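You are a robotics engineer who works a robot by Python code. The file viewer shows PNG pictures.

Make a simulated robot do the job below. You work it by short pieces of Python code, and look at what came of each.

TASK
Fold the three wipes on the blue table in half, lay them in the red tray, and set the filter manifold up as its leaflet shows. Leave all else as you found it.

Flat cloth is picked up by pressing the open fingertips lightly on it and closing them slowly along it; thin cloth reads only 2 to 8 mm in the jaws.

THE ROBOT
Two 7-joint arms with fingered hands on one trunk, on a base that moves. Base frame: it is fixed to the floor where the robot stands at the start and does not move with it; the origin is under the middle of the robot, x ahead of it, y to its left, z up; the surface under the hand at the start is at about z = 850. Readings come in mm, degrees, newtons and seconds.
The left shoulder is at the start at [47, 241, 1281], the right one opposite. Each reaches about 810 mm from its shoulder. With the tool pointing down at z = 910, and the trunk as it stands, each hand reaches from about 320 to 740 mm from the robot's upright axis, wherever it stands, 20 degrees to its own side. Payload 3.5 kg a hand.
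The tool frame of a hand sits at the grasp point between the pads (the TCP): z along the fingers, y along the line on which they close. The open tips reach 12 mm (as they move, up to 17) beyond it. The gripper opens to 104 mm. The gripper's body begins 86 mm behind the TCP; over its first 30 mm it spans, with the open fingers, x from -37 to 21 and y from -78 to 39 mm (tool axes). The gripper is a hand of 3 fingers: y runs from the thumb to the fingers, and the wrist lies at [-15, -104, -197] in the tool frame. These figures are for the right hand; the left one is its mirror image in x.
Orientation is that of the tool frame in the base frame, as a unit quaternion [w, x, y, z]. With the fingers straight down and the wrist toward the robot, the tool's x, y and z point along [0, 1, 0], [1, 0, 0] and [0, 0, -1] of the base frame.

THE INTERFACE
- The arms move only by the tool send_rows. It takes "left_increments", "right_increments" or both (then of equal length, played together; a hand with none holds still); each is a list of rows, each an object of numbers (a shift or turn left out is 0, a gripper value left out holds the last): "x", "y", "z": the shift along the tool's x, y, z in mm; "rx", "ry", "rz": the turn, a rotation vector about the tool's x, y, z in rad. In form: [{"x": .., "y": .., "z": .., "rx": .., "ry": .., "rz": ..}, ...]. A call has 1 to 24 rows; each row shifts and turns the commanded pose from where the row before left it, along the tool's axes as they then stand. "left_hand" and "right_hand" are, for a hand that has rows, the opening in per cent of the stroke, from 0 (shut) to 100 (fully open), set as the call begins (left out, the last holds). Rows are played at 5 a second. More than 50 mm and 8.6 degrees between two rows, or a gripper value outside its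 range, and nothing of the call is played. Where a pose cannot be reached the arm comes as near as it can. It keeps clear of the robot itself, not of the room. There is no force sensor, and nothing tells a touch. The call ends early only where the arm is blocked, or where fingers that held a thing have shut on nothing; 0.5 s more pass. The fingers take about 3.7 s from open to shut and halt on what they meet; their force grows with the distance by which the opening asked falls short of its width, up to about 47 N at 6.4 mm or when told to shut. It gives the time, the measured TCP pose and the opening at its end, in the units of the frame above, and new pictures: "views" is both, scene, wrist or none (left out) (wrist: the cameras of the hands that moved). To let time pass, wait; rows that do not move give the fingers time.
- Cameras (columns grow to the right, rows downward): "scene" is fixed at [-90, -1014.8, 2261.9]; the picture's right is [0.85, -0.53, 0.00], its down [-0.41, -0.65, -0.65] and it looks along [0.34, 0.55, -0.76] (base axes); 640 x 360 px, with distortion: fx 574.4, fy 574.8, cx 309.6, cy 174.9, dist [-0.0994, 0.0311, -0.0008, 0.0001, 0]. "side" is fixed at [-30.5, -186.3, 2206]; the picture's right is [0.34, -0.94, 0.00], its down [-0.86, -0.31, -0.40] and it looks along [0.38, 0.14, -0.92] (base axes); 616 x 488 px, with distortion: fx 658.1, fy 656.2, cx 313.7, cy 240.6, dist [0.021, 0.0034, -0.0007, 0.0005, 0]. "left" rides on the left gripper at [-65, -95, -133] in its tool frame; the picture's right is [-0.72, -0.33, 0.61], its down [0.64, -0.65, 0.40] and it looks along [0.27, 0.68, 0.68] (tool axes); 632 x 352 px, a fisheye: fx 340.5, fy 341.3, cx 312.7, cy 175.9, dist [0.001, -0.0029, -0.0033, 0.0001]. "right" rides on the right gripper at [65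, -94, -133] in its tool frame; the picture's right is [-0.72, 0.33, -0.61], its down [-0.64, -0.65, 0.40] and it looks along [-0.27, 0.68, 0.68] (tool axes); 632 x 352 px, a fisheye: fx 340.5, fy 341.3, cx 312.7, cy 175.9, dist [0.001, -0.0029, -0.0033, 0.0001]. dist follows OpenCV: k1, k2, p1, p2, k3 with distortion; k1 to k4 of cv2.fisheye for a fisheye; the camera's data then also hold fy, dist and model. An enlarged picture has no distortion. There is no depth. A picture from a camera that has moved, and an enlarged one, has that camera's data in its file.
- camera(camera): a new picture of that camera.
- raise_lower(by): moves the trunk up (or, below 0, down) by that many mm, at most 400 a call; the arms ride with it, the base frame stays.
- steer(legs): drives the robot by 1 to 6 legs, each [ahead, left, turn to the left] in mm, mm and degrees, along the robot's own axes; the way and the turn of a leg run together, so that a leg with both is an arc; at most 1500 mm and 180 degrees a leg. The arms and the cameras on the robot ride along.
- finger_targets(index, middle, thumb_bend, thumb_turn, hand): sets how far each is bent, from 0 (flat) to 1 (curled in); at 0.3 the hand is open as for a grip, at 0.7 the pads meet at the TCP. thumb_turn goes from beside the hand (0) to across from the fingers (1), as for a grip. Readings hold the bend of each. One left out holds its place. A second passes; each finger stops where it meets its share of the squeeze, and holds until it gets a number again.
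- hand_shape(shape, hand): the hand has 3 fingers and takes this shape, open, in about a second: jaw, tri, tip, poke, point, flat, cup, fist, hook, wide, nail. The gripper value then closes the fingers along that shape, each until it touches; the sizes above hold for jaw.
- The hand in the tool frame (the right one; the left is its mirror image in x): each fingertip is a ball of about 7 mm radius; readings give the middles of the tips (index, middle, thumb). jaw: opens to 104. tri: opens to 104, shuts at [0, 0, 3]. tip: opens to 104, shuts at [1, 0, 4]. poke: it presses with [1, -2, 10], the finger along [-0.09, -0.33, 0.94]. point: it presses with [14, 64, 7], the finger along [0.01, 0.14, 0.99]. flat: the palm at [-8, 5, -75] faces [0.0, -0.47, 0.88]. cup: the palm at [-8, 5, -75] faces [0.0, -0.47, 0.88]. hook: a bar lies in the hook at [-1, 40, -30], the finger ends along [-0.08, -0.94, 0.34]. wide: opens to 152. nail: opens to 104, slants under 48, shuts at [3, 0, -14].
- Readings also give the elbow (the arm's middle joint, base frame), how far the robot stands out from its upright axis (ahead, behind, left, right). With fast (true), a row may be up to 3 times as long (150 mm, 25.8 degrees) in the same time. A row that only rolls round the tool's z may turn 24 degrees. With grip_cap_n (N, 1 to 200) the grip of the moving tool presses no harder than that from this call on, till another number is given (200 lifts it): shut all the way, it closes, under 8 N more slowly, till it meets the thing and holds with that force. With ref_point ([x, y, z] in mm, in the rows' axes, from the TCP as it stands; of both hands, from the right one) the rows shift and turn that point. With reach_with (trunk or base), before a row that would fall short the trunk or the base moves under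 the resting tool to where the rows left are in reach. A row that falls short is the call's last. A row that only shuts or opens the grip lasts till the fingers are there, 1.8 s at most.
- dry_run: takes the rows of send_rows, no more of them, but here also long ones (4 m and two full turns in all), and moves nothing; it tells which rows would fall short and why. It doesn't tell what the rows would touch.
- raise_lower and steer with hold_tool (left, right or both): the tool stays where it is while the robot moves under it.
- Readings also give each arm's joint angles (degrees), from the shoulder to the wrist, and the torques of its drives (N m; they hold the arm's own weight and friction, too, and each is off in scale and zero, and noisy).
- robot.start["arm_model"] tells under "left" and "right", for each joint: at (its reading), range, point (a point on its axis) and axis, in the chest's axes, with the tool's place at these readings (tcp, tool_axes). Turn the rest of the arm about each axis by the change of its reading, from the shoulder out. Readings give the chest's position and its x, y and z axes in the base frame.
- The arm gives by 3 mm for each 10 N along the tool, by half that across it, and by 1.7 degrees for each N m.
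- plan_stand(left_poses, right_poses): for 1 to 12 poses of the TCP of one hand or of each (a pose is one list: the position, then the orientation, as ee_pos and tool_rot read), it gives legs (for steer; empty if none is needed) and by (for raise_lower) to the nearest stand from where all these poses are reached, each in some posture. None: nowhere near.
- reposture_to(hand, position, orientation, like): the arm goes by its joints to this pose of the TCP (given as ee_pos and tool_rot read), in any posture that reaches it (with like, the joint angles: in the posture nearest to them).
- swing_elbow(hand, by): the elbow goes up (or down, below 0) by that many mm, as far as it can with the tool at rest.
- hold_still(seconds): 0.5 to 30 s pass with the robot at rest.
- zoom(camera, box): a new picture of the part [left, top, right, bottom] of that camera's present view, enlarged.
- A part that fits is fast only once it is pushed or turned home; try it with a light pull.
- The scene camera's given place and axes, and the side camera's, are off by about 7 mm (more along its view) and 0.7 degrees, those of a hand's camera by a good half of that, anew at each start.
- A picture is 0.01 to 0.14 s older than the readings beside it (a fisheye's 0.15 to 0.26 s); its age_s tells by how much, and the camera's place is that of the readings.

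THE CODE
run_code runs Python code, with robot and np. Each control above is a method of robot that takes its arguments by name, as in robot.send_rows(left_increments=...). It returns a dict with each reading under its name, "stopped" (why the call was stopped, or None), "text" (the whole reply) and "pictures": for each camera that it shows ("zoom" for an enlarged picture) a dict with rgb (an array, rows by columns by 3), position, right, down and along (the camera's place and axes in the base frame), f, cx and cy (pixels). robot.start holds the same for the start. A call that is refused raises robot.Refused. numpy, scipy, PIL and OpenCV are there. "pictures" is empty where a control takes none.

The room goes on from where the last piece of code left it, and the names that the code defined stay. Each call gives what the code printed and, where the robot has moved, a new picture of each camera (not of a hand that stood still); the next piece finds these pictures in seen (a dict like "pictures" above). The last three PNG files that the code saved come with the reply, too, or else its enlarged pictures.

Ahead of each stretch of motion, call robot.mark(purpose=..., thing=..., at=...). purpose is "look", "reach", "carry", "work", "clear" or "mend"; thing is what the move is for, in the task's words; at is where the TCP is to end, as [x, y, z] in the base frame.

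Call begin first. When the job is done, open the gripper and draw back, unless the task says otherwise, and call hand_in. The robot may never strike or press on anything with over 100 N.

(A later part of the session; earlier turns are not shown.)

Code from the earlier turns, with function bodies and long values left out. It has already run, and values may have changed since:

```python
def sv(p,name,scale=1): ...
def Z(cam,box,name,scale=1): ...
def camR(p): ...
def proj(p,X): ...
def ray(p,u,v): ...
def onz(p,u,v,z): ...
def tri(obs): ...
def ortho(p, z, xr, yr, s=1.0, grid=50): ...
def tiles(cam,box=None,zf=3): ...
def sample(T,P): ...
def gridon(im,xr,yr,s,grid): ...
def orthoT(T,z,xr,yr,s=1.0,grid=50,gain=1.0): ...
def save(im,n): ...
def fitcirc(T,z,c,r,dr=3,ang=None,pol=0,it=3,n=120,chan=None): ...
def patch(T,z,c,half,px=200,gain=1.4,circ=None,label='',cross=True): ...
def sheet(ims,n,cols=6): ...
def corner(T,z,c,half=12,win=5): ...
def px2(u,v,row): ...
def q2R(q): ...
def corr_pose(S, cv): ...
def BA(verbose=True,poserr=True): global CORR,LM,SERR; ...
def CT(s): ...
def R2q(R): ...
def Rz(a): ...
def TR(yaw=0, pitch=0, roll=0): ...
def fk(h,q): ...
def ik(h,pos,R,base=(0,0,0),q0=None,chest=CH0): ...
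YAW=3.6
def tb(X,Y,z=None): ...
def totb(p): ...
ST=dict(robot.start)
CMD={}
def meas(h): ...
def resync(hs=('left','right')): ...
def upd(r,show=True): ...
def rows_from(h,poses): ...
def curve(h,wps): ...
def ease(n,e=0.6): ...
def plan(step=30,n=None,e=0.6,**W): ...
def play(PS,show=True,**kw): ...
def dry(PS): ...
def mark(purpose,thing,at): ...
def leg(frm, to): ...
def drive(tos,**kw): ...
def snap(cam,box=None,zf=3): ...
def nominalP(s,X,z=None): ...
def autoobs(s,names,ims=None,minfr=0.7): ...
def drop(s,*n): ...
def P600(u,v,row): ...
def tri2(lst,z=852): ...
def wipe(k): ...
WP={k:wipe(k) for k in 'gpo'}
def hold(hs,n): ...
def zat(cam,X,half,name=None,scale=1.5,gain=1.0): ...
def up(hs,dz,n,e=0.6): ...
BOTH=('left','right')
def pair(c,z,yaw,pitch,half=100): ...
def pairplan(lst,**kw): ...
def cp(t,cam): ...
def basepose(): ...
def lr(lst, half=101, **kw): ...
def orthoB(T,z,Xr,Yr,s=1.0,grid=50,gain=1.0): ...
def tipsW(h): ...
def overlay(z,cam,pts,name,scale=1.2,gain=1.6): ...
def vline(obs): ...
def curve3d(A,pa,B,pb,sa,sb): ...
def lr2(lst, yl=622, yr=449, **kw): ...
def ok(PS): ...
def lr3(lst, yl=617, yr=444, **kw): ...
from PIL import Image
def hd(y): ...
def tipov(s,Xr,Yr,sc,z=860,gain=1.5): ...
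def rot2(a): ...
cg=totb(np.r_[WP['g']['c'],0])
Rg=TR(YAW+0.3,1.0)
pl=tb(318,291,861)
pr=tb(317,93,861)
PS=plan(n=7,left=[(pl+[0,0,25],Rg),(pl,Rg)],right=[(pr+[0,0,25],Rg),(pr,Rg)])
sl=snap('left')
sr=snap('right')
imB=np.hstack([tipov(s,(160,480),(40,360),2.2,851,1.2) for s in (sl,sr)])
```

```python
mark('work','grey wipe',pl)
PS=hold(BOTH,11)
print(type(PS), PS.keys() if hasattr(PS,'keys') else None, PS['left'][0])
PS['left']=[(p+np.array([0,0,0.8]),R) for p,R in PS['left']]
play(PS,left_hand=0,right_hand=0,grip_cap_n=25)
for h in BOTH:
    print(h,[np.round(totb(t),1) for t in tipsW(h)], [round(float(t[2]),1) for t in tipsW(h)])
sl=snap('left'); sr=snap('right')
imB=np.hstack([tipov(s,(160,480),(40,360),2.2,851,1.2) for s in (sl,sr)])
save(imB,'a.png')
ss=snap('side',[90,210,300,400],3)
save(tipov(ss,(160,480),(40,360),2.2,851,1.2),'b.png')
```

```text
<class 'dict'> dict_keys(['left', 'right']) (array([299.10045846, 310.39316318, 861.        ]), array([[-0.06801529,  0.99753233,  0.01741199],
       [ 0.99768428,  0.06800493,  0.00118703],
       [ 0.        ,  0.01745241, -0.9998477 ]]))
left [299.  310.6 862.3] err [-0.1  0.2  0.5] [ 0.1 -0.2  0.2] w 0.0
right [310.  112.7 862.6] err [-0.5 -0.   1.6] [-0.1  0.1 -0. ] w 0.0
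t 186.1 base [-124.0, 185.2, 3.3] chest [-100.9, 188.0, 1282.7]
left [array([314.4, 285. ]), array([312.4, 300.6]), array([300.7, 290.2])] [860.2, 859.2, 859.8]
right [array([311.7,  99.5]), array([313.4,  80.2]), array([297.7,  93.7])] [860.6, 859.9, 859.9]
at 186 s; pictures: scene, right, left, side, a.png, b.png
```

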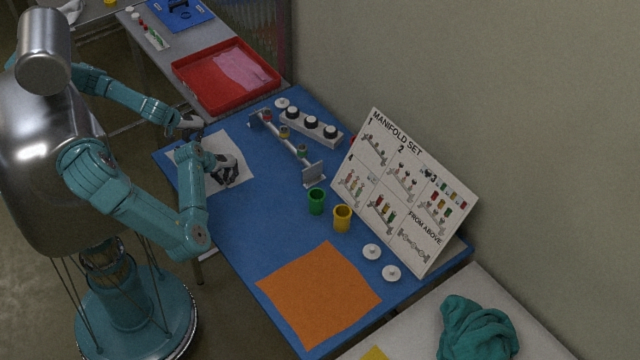

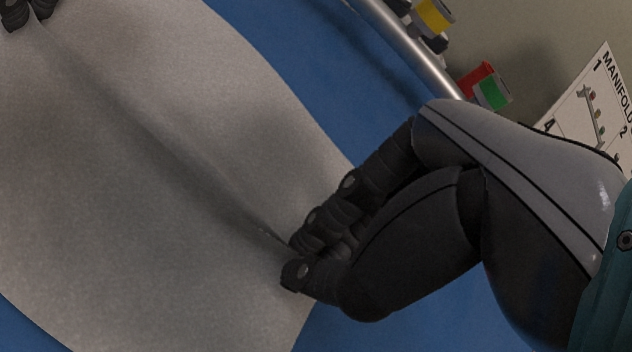

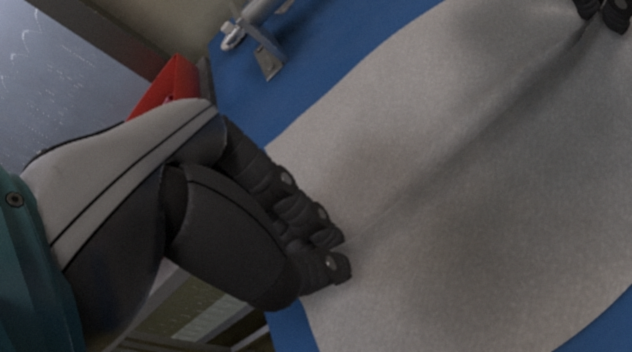

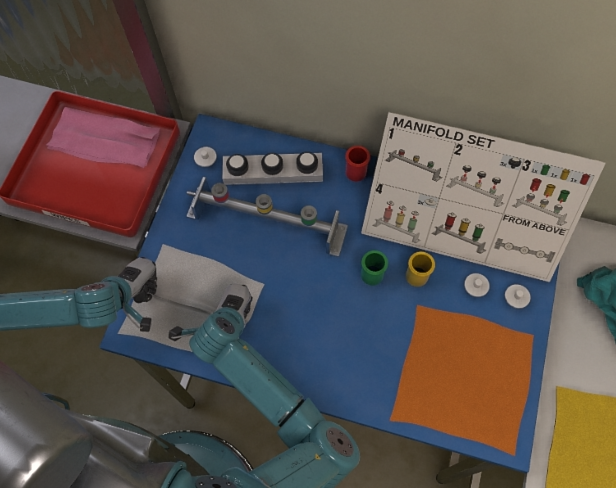

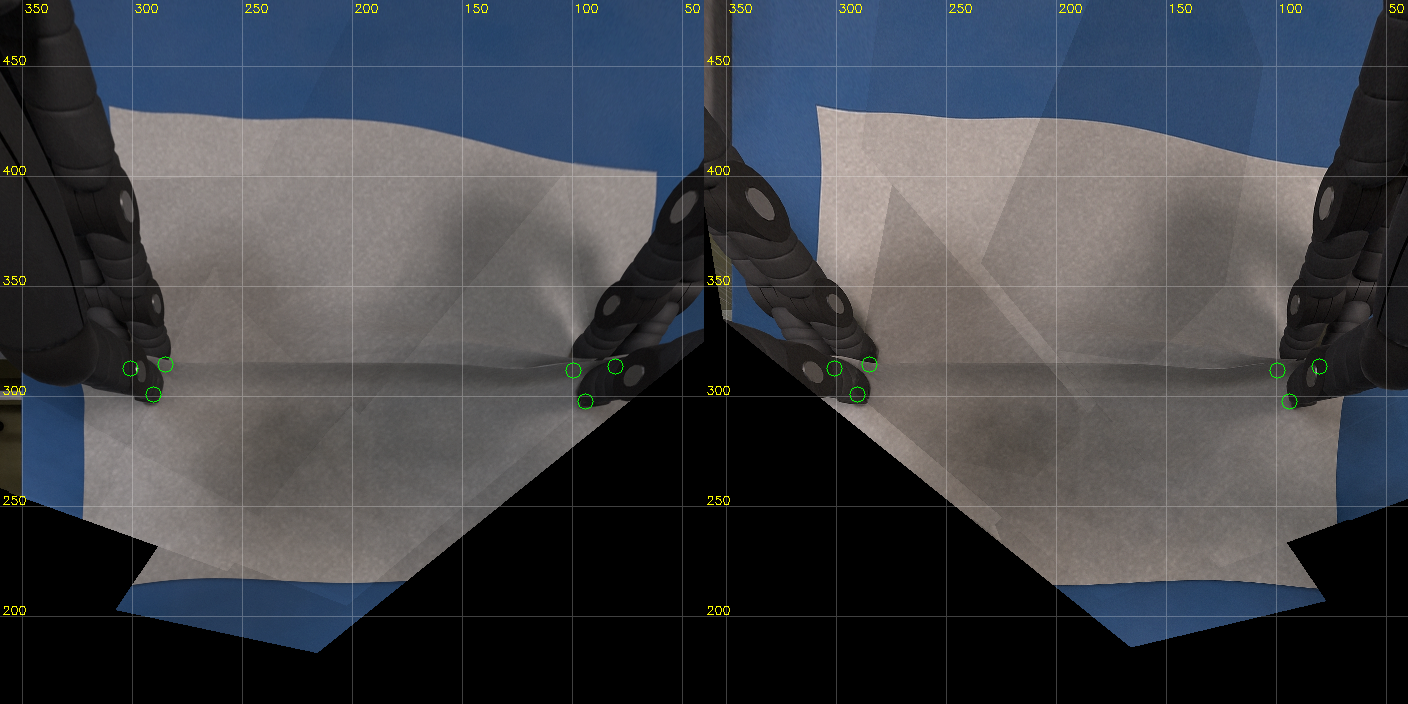

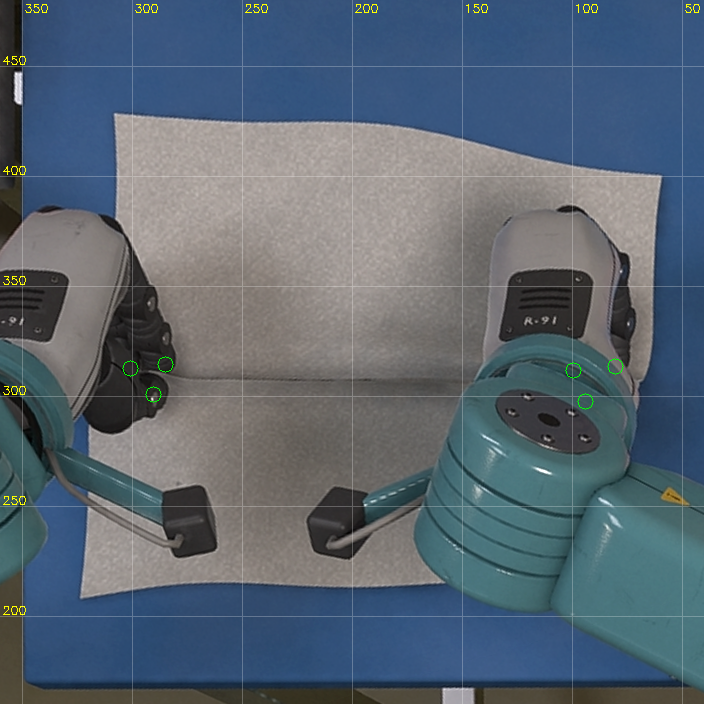

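```python
Rl=TR(YAW+0.3,0.0)
mark('mend','grey wipe',tb(321,291,866))
PS=plan(n=1,left=[(CMD['left'][0]+[0,0,4],CMD['left'][1])])
play(PS,show=False)
PS=plan(n=6,left=[(tb(320,291,867),Rl)])
if ok(PS): play(PS,left_hand=30)
h='left';print(h,[np.round(totb(t),1) for t in tipsW(h)], [round(float(t[2]),1) for t in tipsW(h)])
sl=snap('left'); sr=snap('right')
imB=np.hstack([tipov(s,(160,480),(40,360),2.2,851,1.2) for s in (sl,sr)])
save(imB,'a.png')
ss=snap('side',[90,210,300,400],3)
save(tipov(ss,(160,480),(40,360),2.2,851,1.2),'b.png')
```

```text
every row is in reach
left fingertips at the last pose, as now bent (base frame): [[299.0, 305.0, 865.0], [295.0, 321.0, 865.0], [284.0, 309.0, 865.0]]
left [301.2 310.7 866.4] err [ 0.1  0.2 -0.6] [-0.1 -0.1  0.2] w 31.4
right [310.  112.8 862.6] err [-0.5  0.1  1.6] [-0.1  0.1 -0. ] w 0.0
t 188.4 base [-124.0, 185.2, 3.3] chest [-100.8, 188.1, 1282.7]
left [array([342.8, 285. ]), array([342.3, 302.1]), array([298. , 290.4])] [861.9, 862.1, 863.4]
at 188 s; pictures: scene, left, side, a.png, b.png
```

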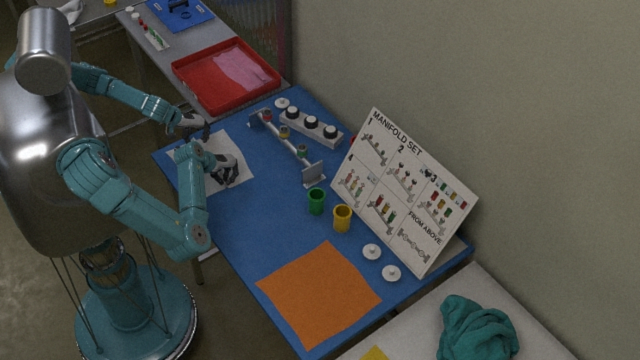

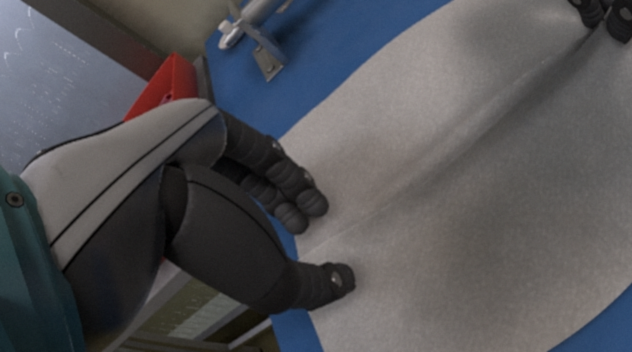

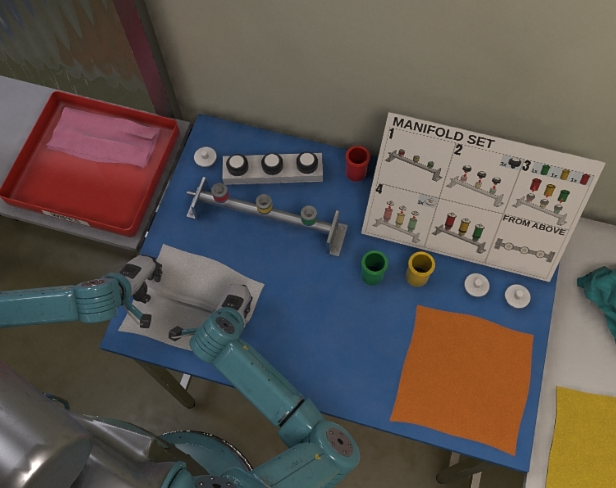

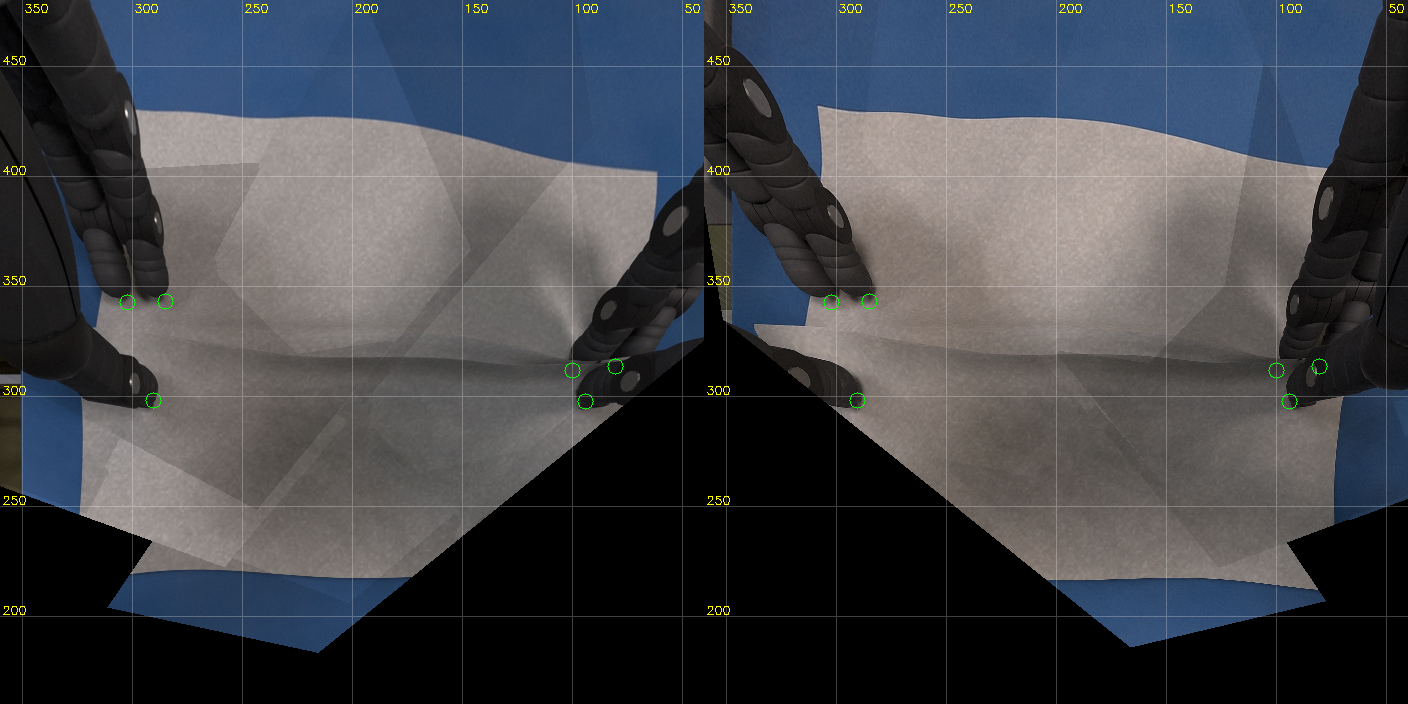

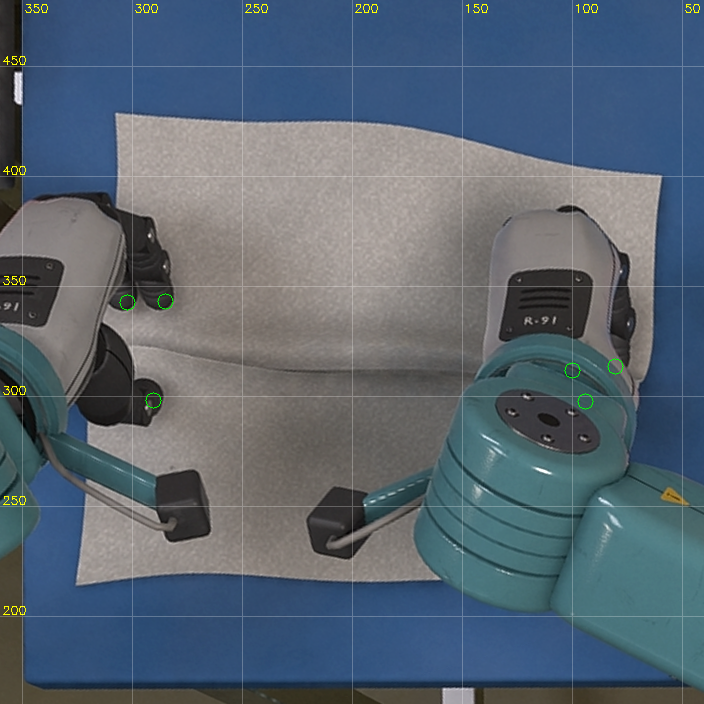

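```python
Rl=TR(YAW+0.3,0.6)
mark('mend','grey wipe',tb(324,290,861))
PS=plan(n=2,left=[(tb(324,290,861.0),Rl)])
if ok(PS): play(PS)
h='left';print(h,[np.round(totb(t),1) for t in tipsW(h)], [round(float(t[2]),1) for t in tipsW(h)])
print(ST['left_bend'])
r=robot.finger_targets(index=0.43,middle=0.43,thumb_bend=0.43,hand='left'); ST.update(r)
print(r['left_bend'],r['left_gripper_width'],r['left_ee_pos'])
h='left';print(h,[np.round(totb(t),1) for t in tipsW(h)], [round(float(t[2]),1) for t in tipsW(h)])
sl=snap('left'); sr=snap('right')
imB=np.hstack([tipov(s,(160,480),(40,360),2.2,851,1.2) for s in (sl,sr)])
save(imB,'a.png')
ss=snap('side',[90,210,300,400],3)
save(tipov(ss,(160,480),(40,360),2.2,851,1.2),'b.png')
```

```text
every row is in reach
left fingertips at the last pose, as now bent (base frame): [[329.0, 306.0, 857.0], [328.0, 323.0, 857.0], [282.0, 309.0, 857.0]]
left [304.9 310.1 863.1] err [-0.3  0.3  2.1] [-0.  -0.2  0.1] w 31.7
right [309.8 112.7 862.7] err [-0.7 -0.   1.7] [-0.1  0.1 -0. ] w 0.0
t 189.1 base [-124.0, 185.2, 3.3] chest [-101.2, 188.0, 1282.8]
left [array([346.5, 284.1]), array([345.8, 301.3]), array([299.5, 289.8])] [858.9, 859.3, 859.9]
[0.58, 0.58, 0.58, 1.0]
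[0.43, 0.43, 0.46, 1.0] 66.0 [307.3, 309.9, 862.8]
left [array([368.6, 284.1]), array([368.1, 301.6]), array([288.5, 291.7])] [860.3, 859.6, 858.5]
at 190 s; pictures: scene, left, side, a.png, b.png
```

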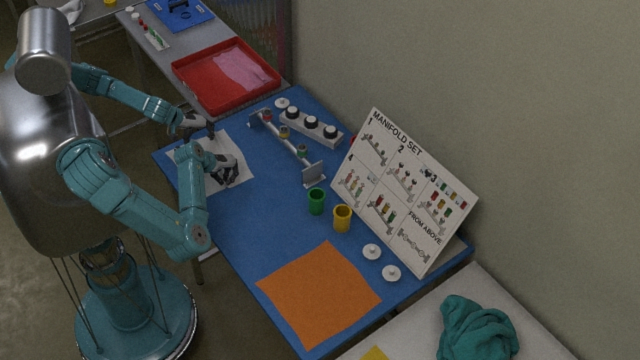

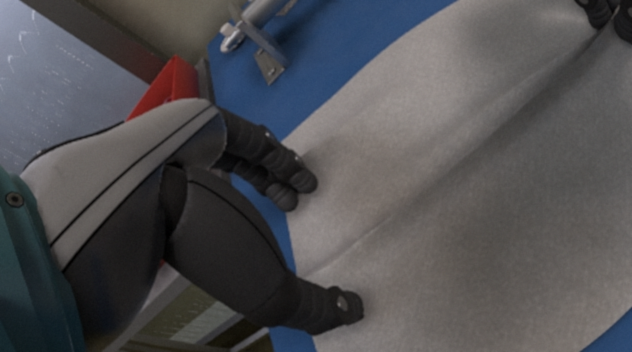

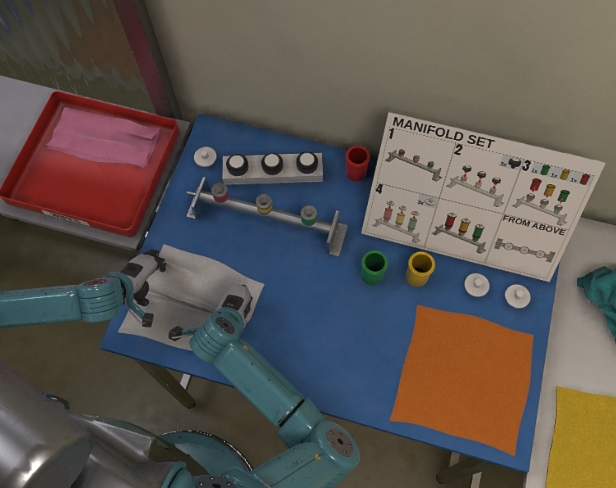

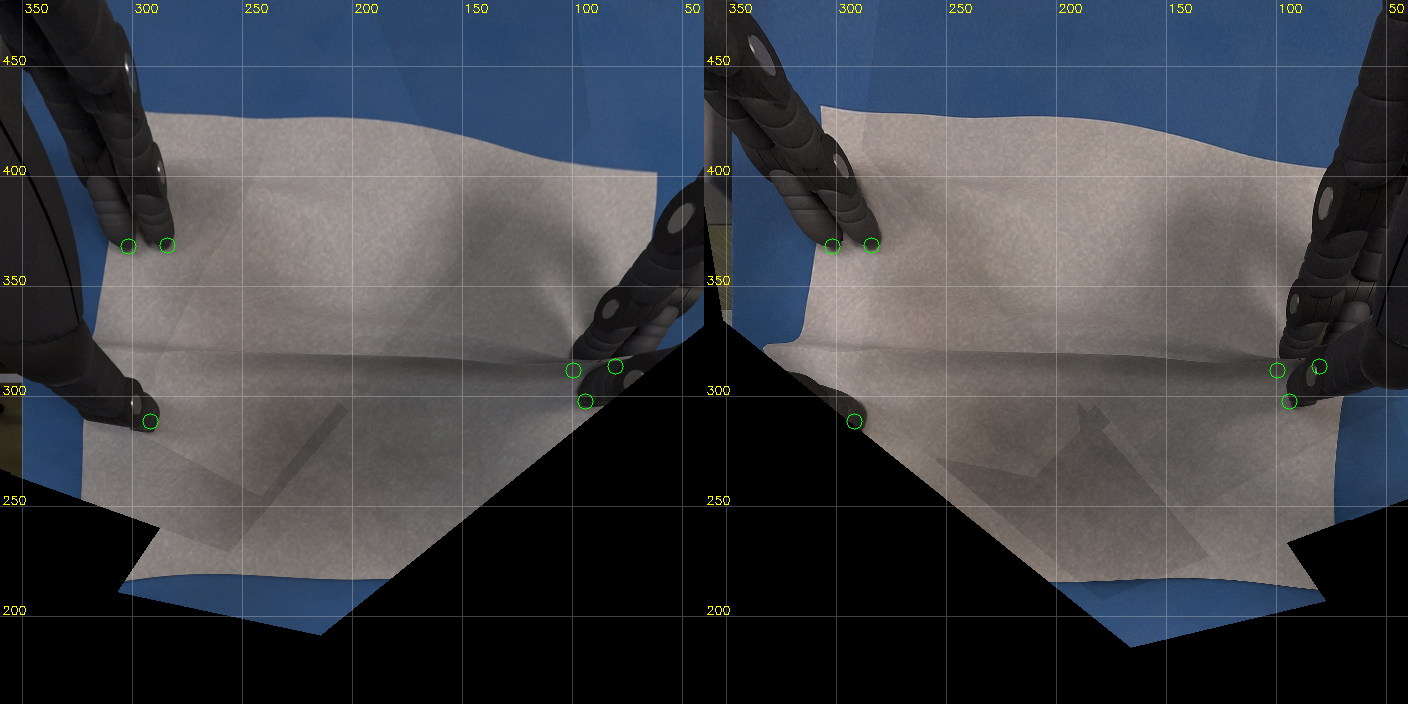

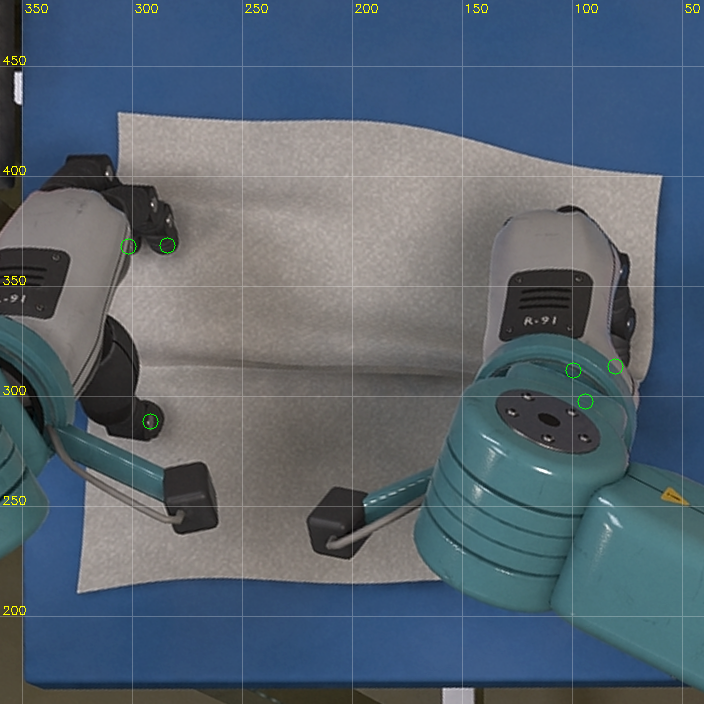

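```python
a=zat('scene',tb(310,120,865),90,'a.png',1.5,1.5)
b=zat('right',tb(315,150,865),90,'b.png',1.3,1.4)
c=zat('left',tb(320,270,860),80,'c.png',1.3,1.4)
```

```text
at 190 s; pictures: a.png, b.png, c.png
```

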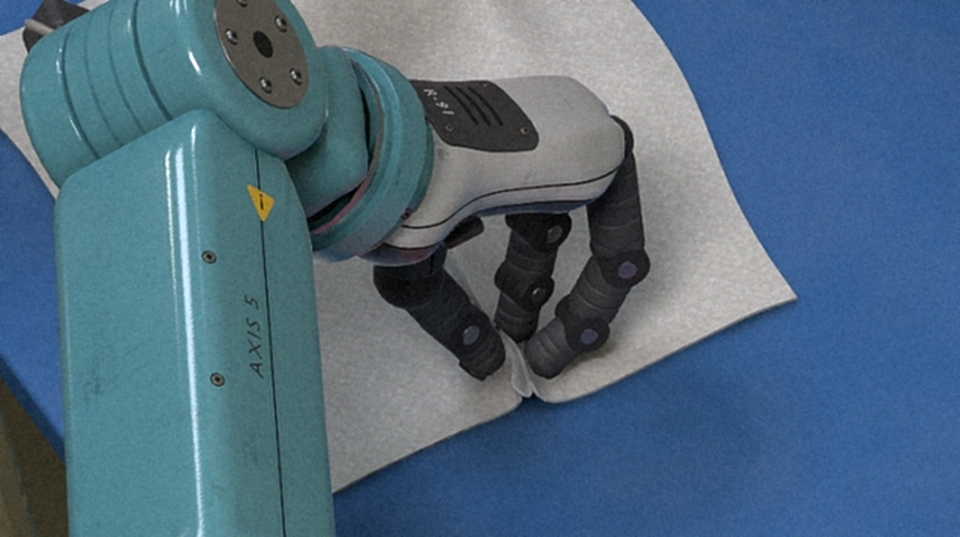

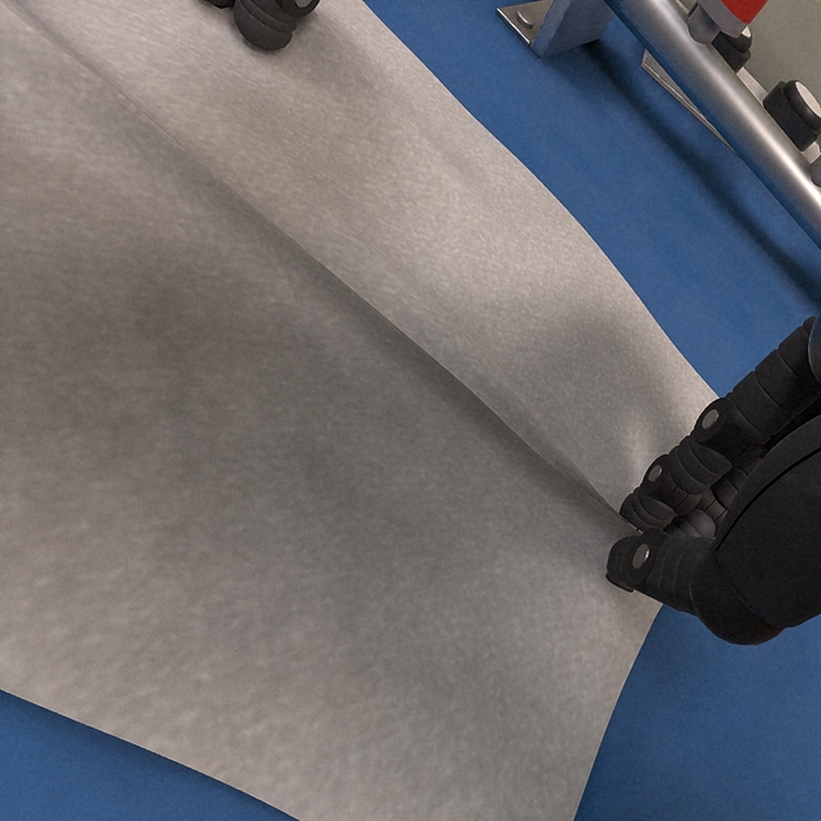

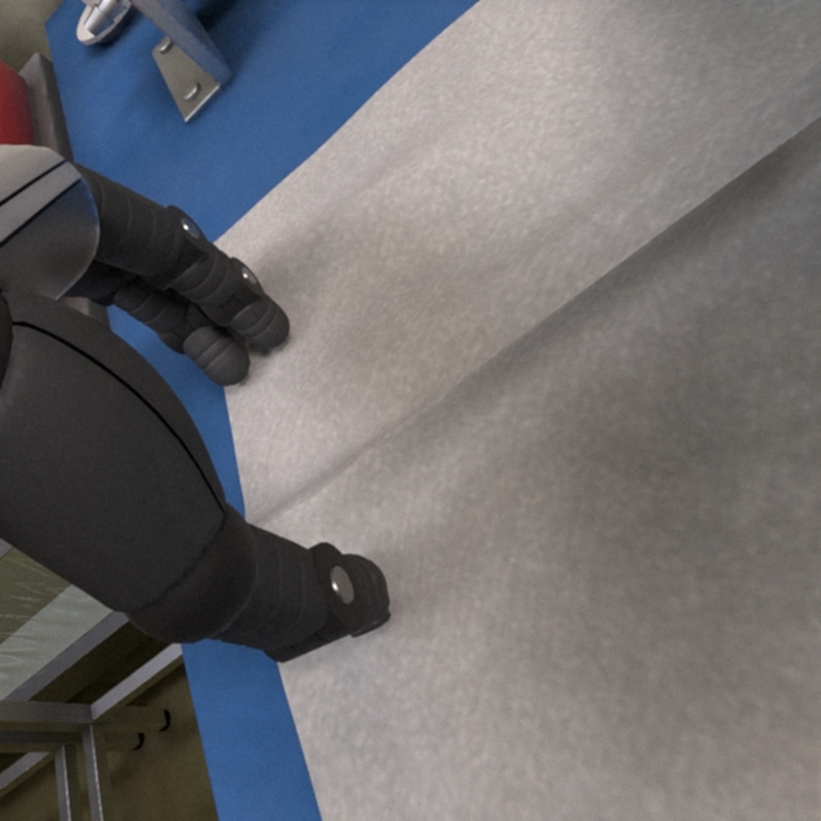

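```python
Rl=TR(YAW+0.3,0.3)
mark('mend','grey wipe',tb(321.5,288,861))
PS=plan(n=1,left=[(CMD['left'][0]+[0,0,8],CMD['left'][1])])
play(PS,show=False)
PS=plan(n=8,left=[(tb(321.5,288,868),Rl)])
if ok(PS): play(PS,left_hand=25)
h='left';print(h,[np.round(totb(t),1) for t in tipsW(h)], [round(float(t[2]),1) for t in tipsW(h)])
sl=snap('left'); sr=snap('right')
imB=np.hstack([tipov(s,(160,480),(40,360),2.2,851,1.2) for s in (sl,sr)])
save(imB,'a.png')
```

```text
every row is in reach
left fingertips at the last pose, as now bent (base frame): [[345.0, 305.0, 864.0], [344.0, 322.0, 864.0], [261.0, 308.0, 864.0]]
left [303.  308.  867.4] err [ 0.2  0.4 -0.6] [-0.1 -0.1  0.2] w 25.1
right [309.9 112.7 862.6] err [-0.6 -0.   1.6] [-0.1  0.1 -0. ] w 0.0
t 193.7 base [-124.0, 185.2, 3.3] chest [-100.7, 188.1, 1282.7]
left [array([341.3, 282.7]), array([342.5, 299.9]), array([301.2, 288.4])] [863.6, 863.7, 864.2]
at 194 s; pictures: scene, left, side, a.png
```

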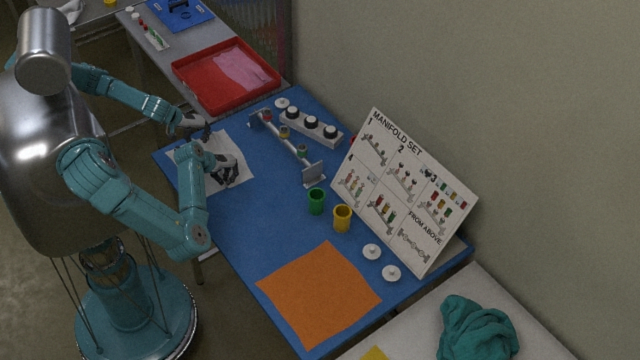

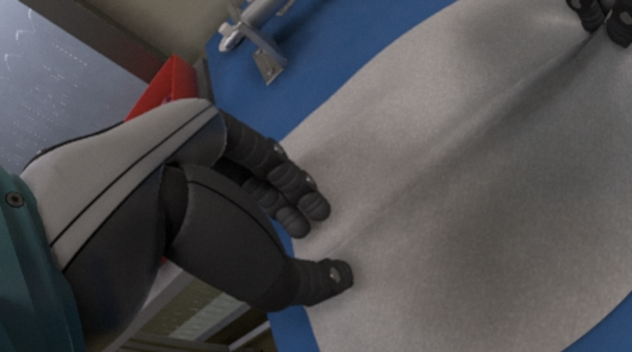

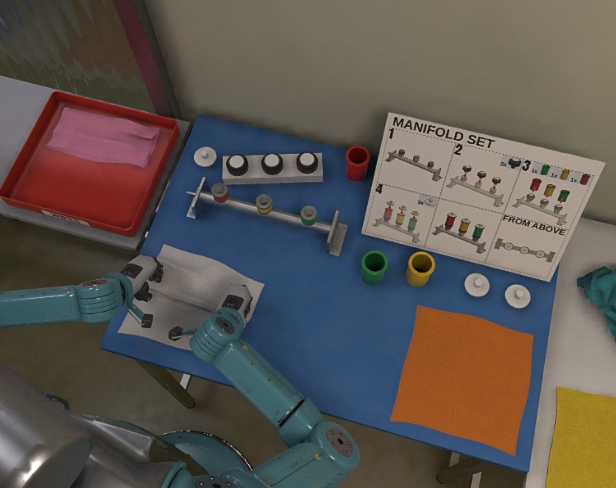

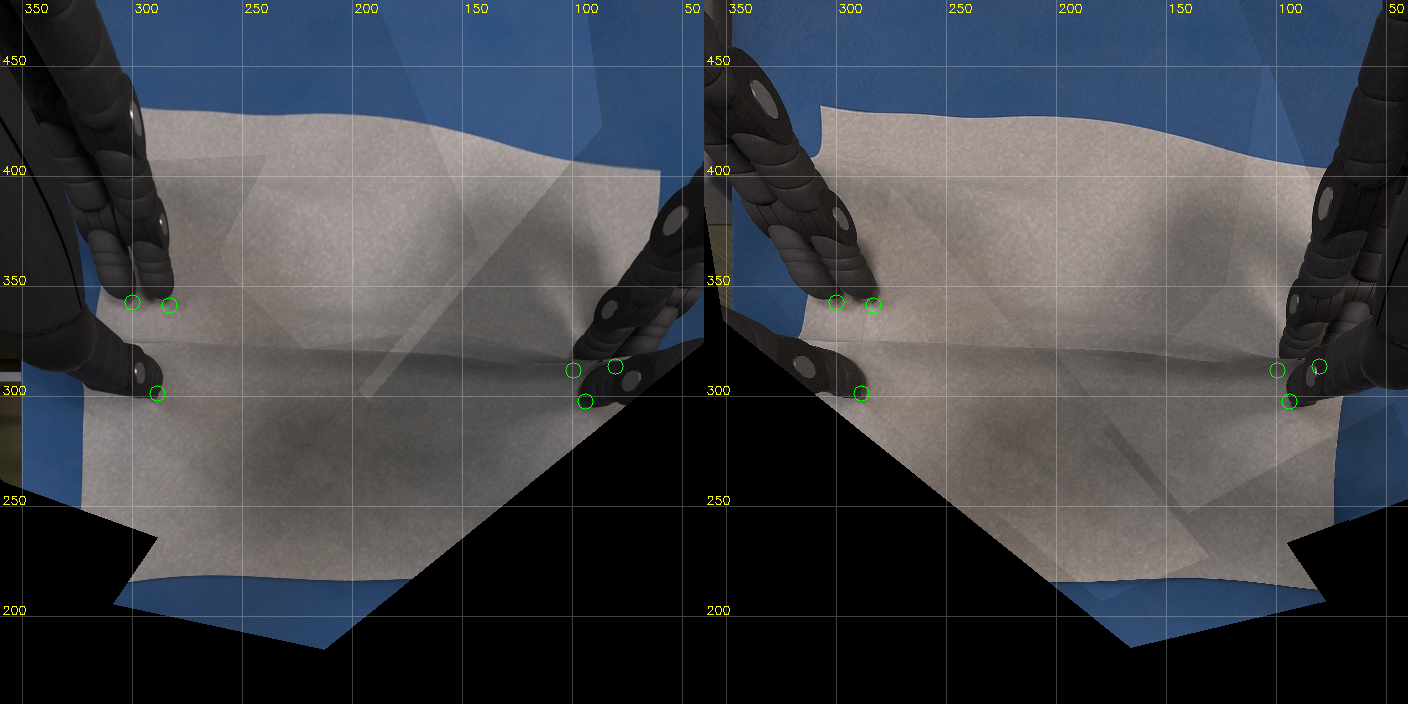

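```python
PS=plan(n=2,left=[(tb(326,288,866),Rl)])
if ok(PS): play(PS,left_hand=33,show=False)
PS=plan(n=2,left=[(tb(326,288,860.8),Rl)])
if ok(PS): play(PS)
h='left';print(h,[np.round(totb(t),1) for t in tipsW(h)], [round(float(t[2]),1) for t in tipsW(h)])
play(hold(['left'],8),left_hand=0,grip_cap_n=25)
h='left';print(h,[np.round(totb(t),1) for t in tipsW(h)], [round(float(t[2]),1) for t in tipsW(h)])
sl=snap('left'); sr=snap('right')
imB=np.hstack([tipov(s,(160,480),(40,360),2.2,851,1.2) for s in (sl,sr)])
save(imB,'a.png')
ss=snap('side',[90,210,300,400],3)
save(tipov(ss,(160,480),(40,360),2.2,851,1.2),'b.png')
```

```text
every row is in reach
left fingertips at the last pose, as now bent (base frame): [[328.0, 304.0, 862.0], [326.0, 321.0, 862.0], [286.0, 307.0, 863.0]]
every row is in reach
left fingertips at the last pose, as now bent (base frame): [[332.0, 304.0, 857.0], [331.0, 321.0, 857.0], [282.0, 307.0, 857.0]]
left [308.  308.6 862.8] err [0.7 0.7 2. ] [-0.1 -0.3  0.2] w 33.7
right [309.8 112.8 862.7] err [-0.7  0.1  1.7] [-0.1  0.1 -0. ] w 0.0
t 195.1 base [-124.0, 185.3, 3.3] chest [-101.0, 188.1, 1282.8]
left [array([351.4, 283.1]), array([350.5, 300.1]), array([302.3, 288.8])] [859.4, 859.3, 860.1]
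left [307.4 306.3 863.9] err [ 0.1 -1.6  3.1] [-0.2 -0.1  0.1] w 0.0
right [309.7 112.6 862.7] err [-0.8 -0.1  1.7] [ 0.   0.1 -0. ] w 0.0
t 198.7 base [-124.0, 185.2, 3.3] chest [-101.3, 187.8, 1282.7]
left [array([326.7, 280.3]), array([327.3, 297.7]), array([315.9, 286.6])] [860.4, 862.3, 860.9]
at 199 s; pictures: scene, left, side, a.png, b.png
```

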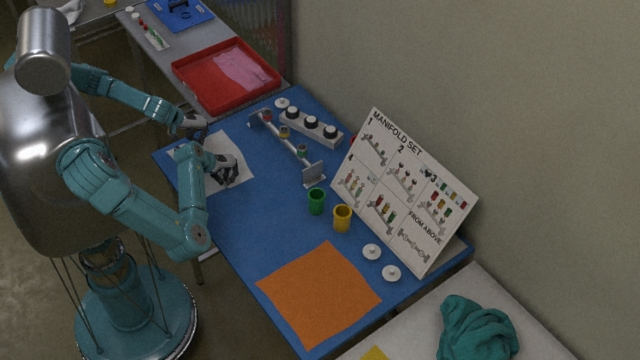

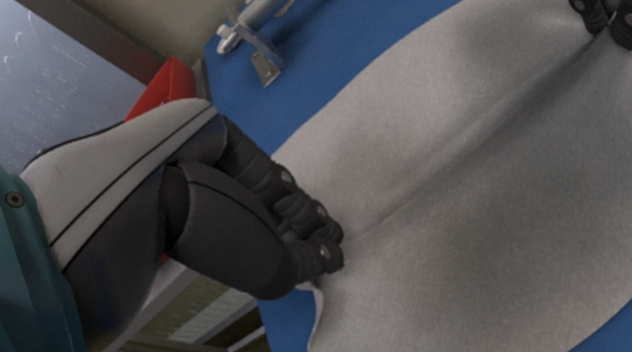

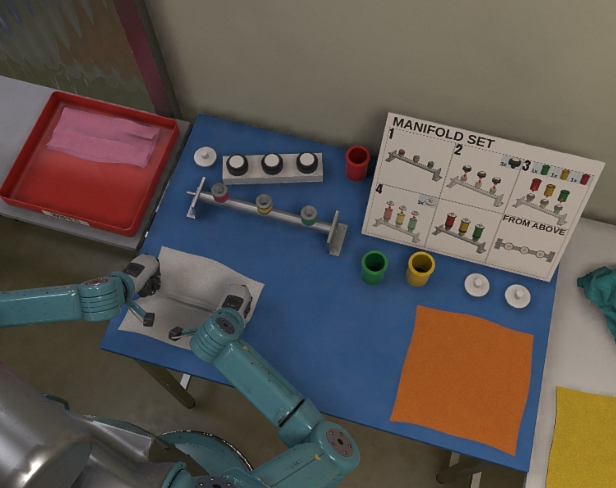

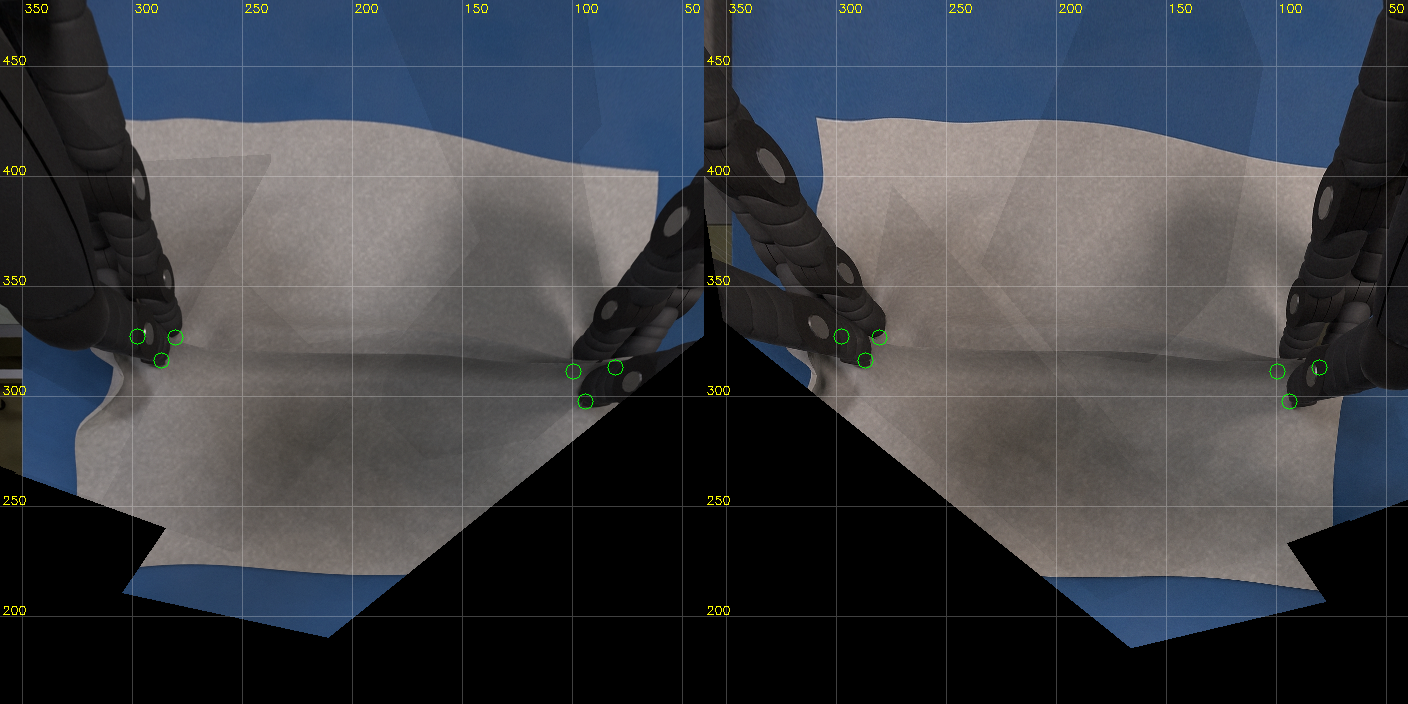

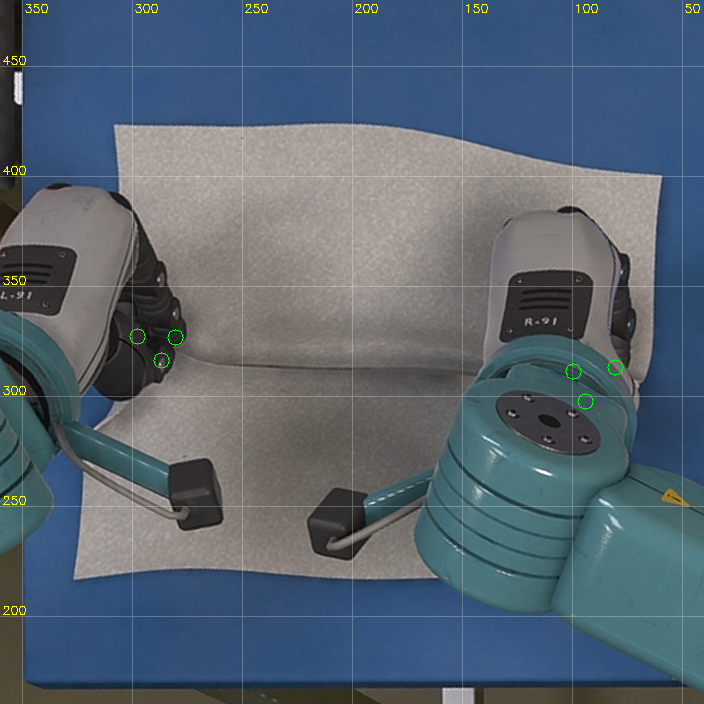

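```python
def pw(lst,Yc,half,dxr=0,dzr=0):
    return dict(left=[(tb(X,Yc+half,z),TR(YAW,p)) for X,z,p in lst], right=[(tb(X+dxr,Yc-half,z+dzr),TR(YAW,p)) for X,z,p in lst])
W=pw([(320,925,3),(312,972,7),(285,992,10)],191,97.5,dxr=4)
mark('work','grey wipe',W['left'][-1][0])
PS=plan(n=11,**W)
if ok(PS): play(PS)
print(ST['stopped'])
a=zat('scene',tb(290,190,930),170,'a.png',1.3,1.4)
l=robot.camera(camera='left')['pictures']['left']; r=robot.camera(camera='right')['pictures']['right']
Image.fromarray(np.vstack([l['rgb'],r['rgb']])).resize((int(632*1.5),int(704*1.5)),Image.LANCZOS).save('b.png')
```

```text
every row is in reach
left fingertips at the last pose, as now bent (base frame): [[268.0, 301.0, 988.0], [267.0, 317.0, 990.0], [256.0, 306.0, 988.0]]
right fingertips at the last pose, as now bent (base frame): [[279.0, 118.0, 990.0], [281.0, 100.0, 990.0], [264.0, 112.0, 987.0]]
left [266.  307.2 991.4] err [-0.3  1.4 -0.6] [ 0.1  0.  -0. ] w 0.0
right [281.9 111.5 991.9] err [-0.7  0.  -0.1] [-0.1  0.3  0.3] w 0.0
t 201.4 base [-124.0, 185.2, 3.3] chest [-100.4, 188.0, 1282.7]
None
at 202 s; pictures: scene, right, left, side, a.png, b.png
```

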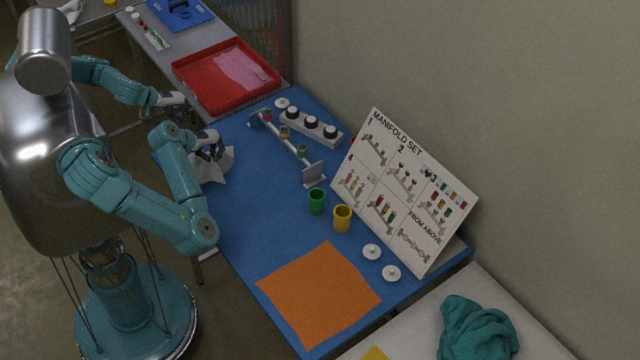

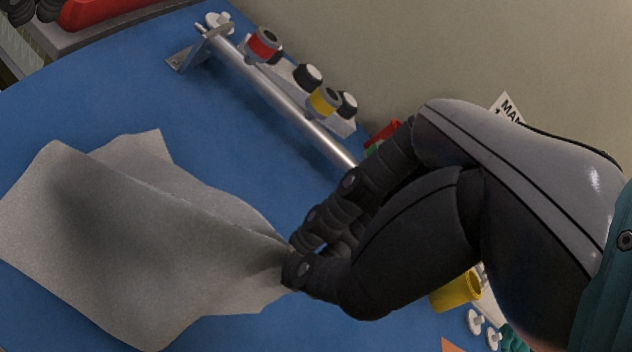

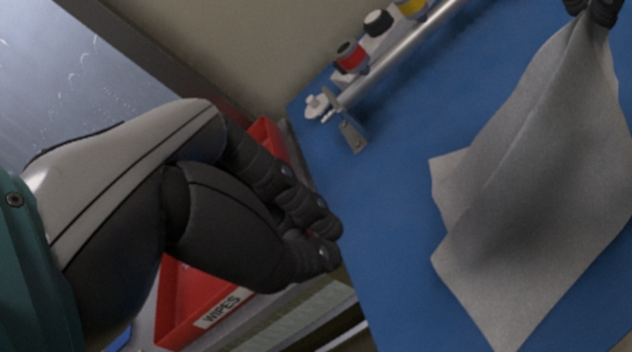

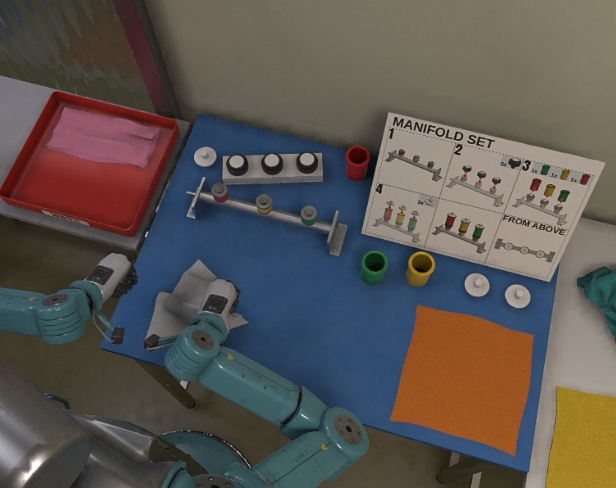

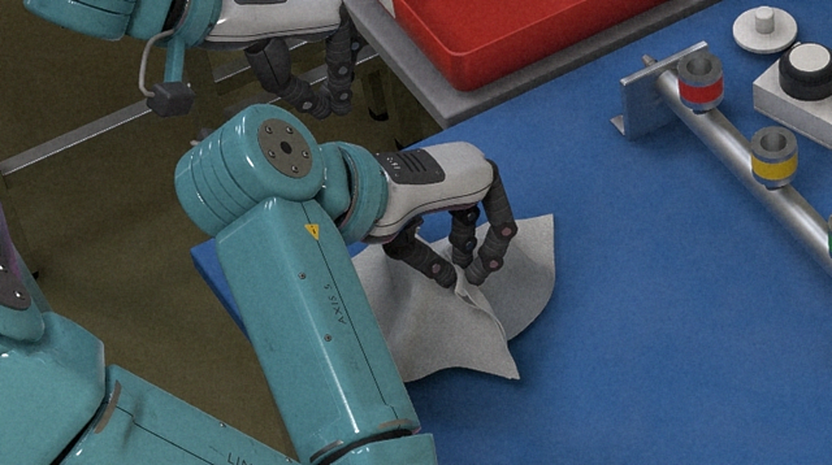

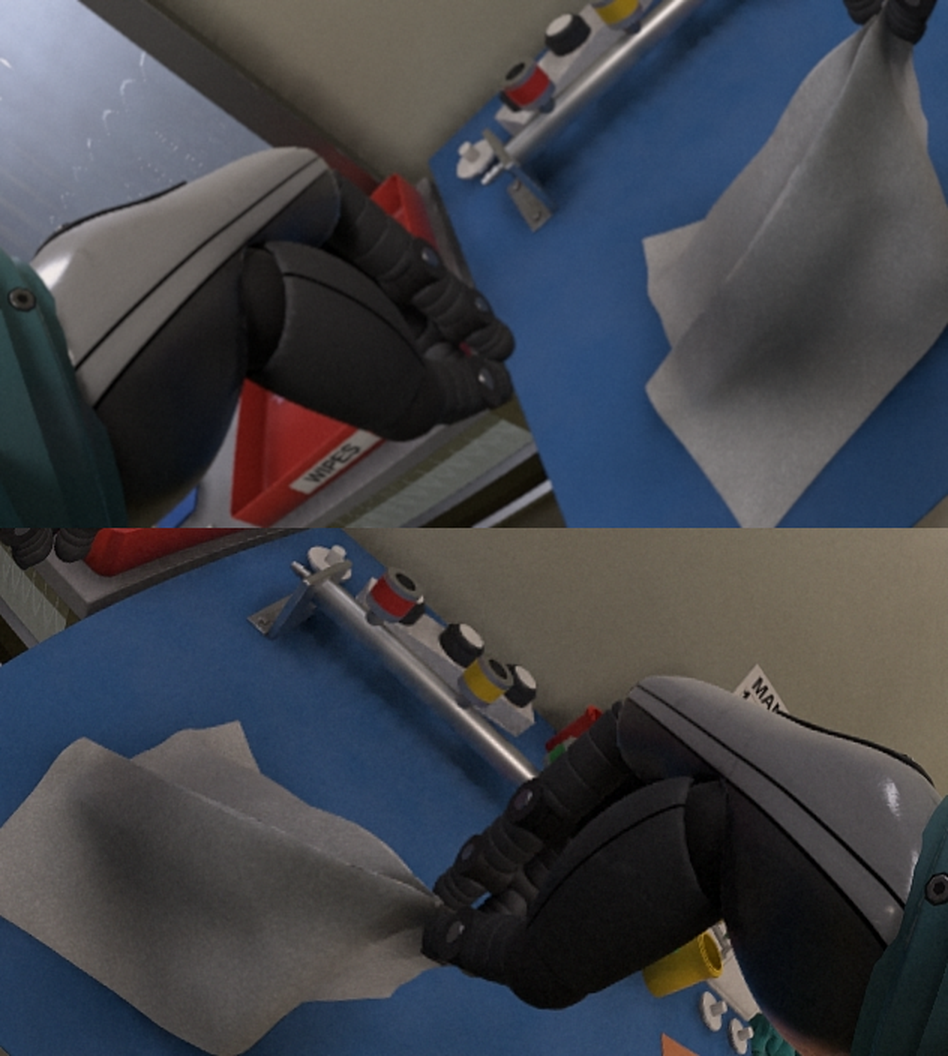

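```python
sl=snap('left'); sr=snap('right')
imB=np.hstack([orthoB(CT(s),851,(160,460),(20,320),s=2.3,grid=50,gain=1.3) for s in (sl,sr)])
save(imB,'a.png')
ss=snap('side',[110,220,280,380],3)
save(orthoB(CT(ss),851,(160,460),(20,320),s=2.3,grid=50,gain=1.3),'b.png')
```

```text
at 202 s; pictures: a.png, b.png
```

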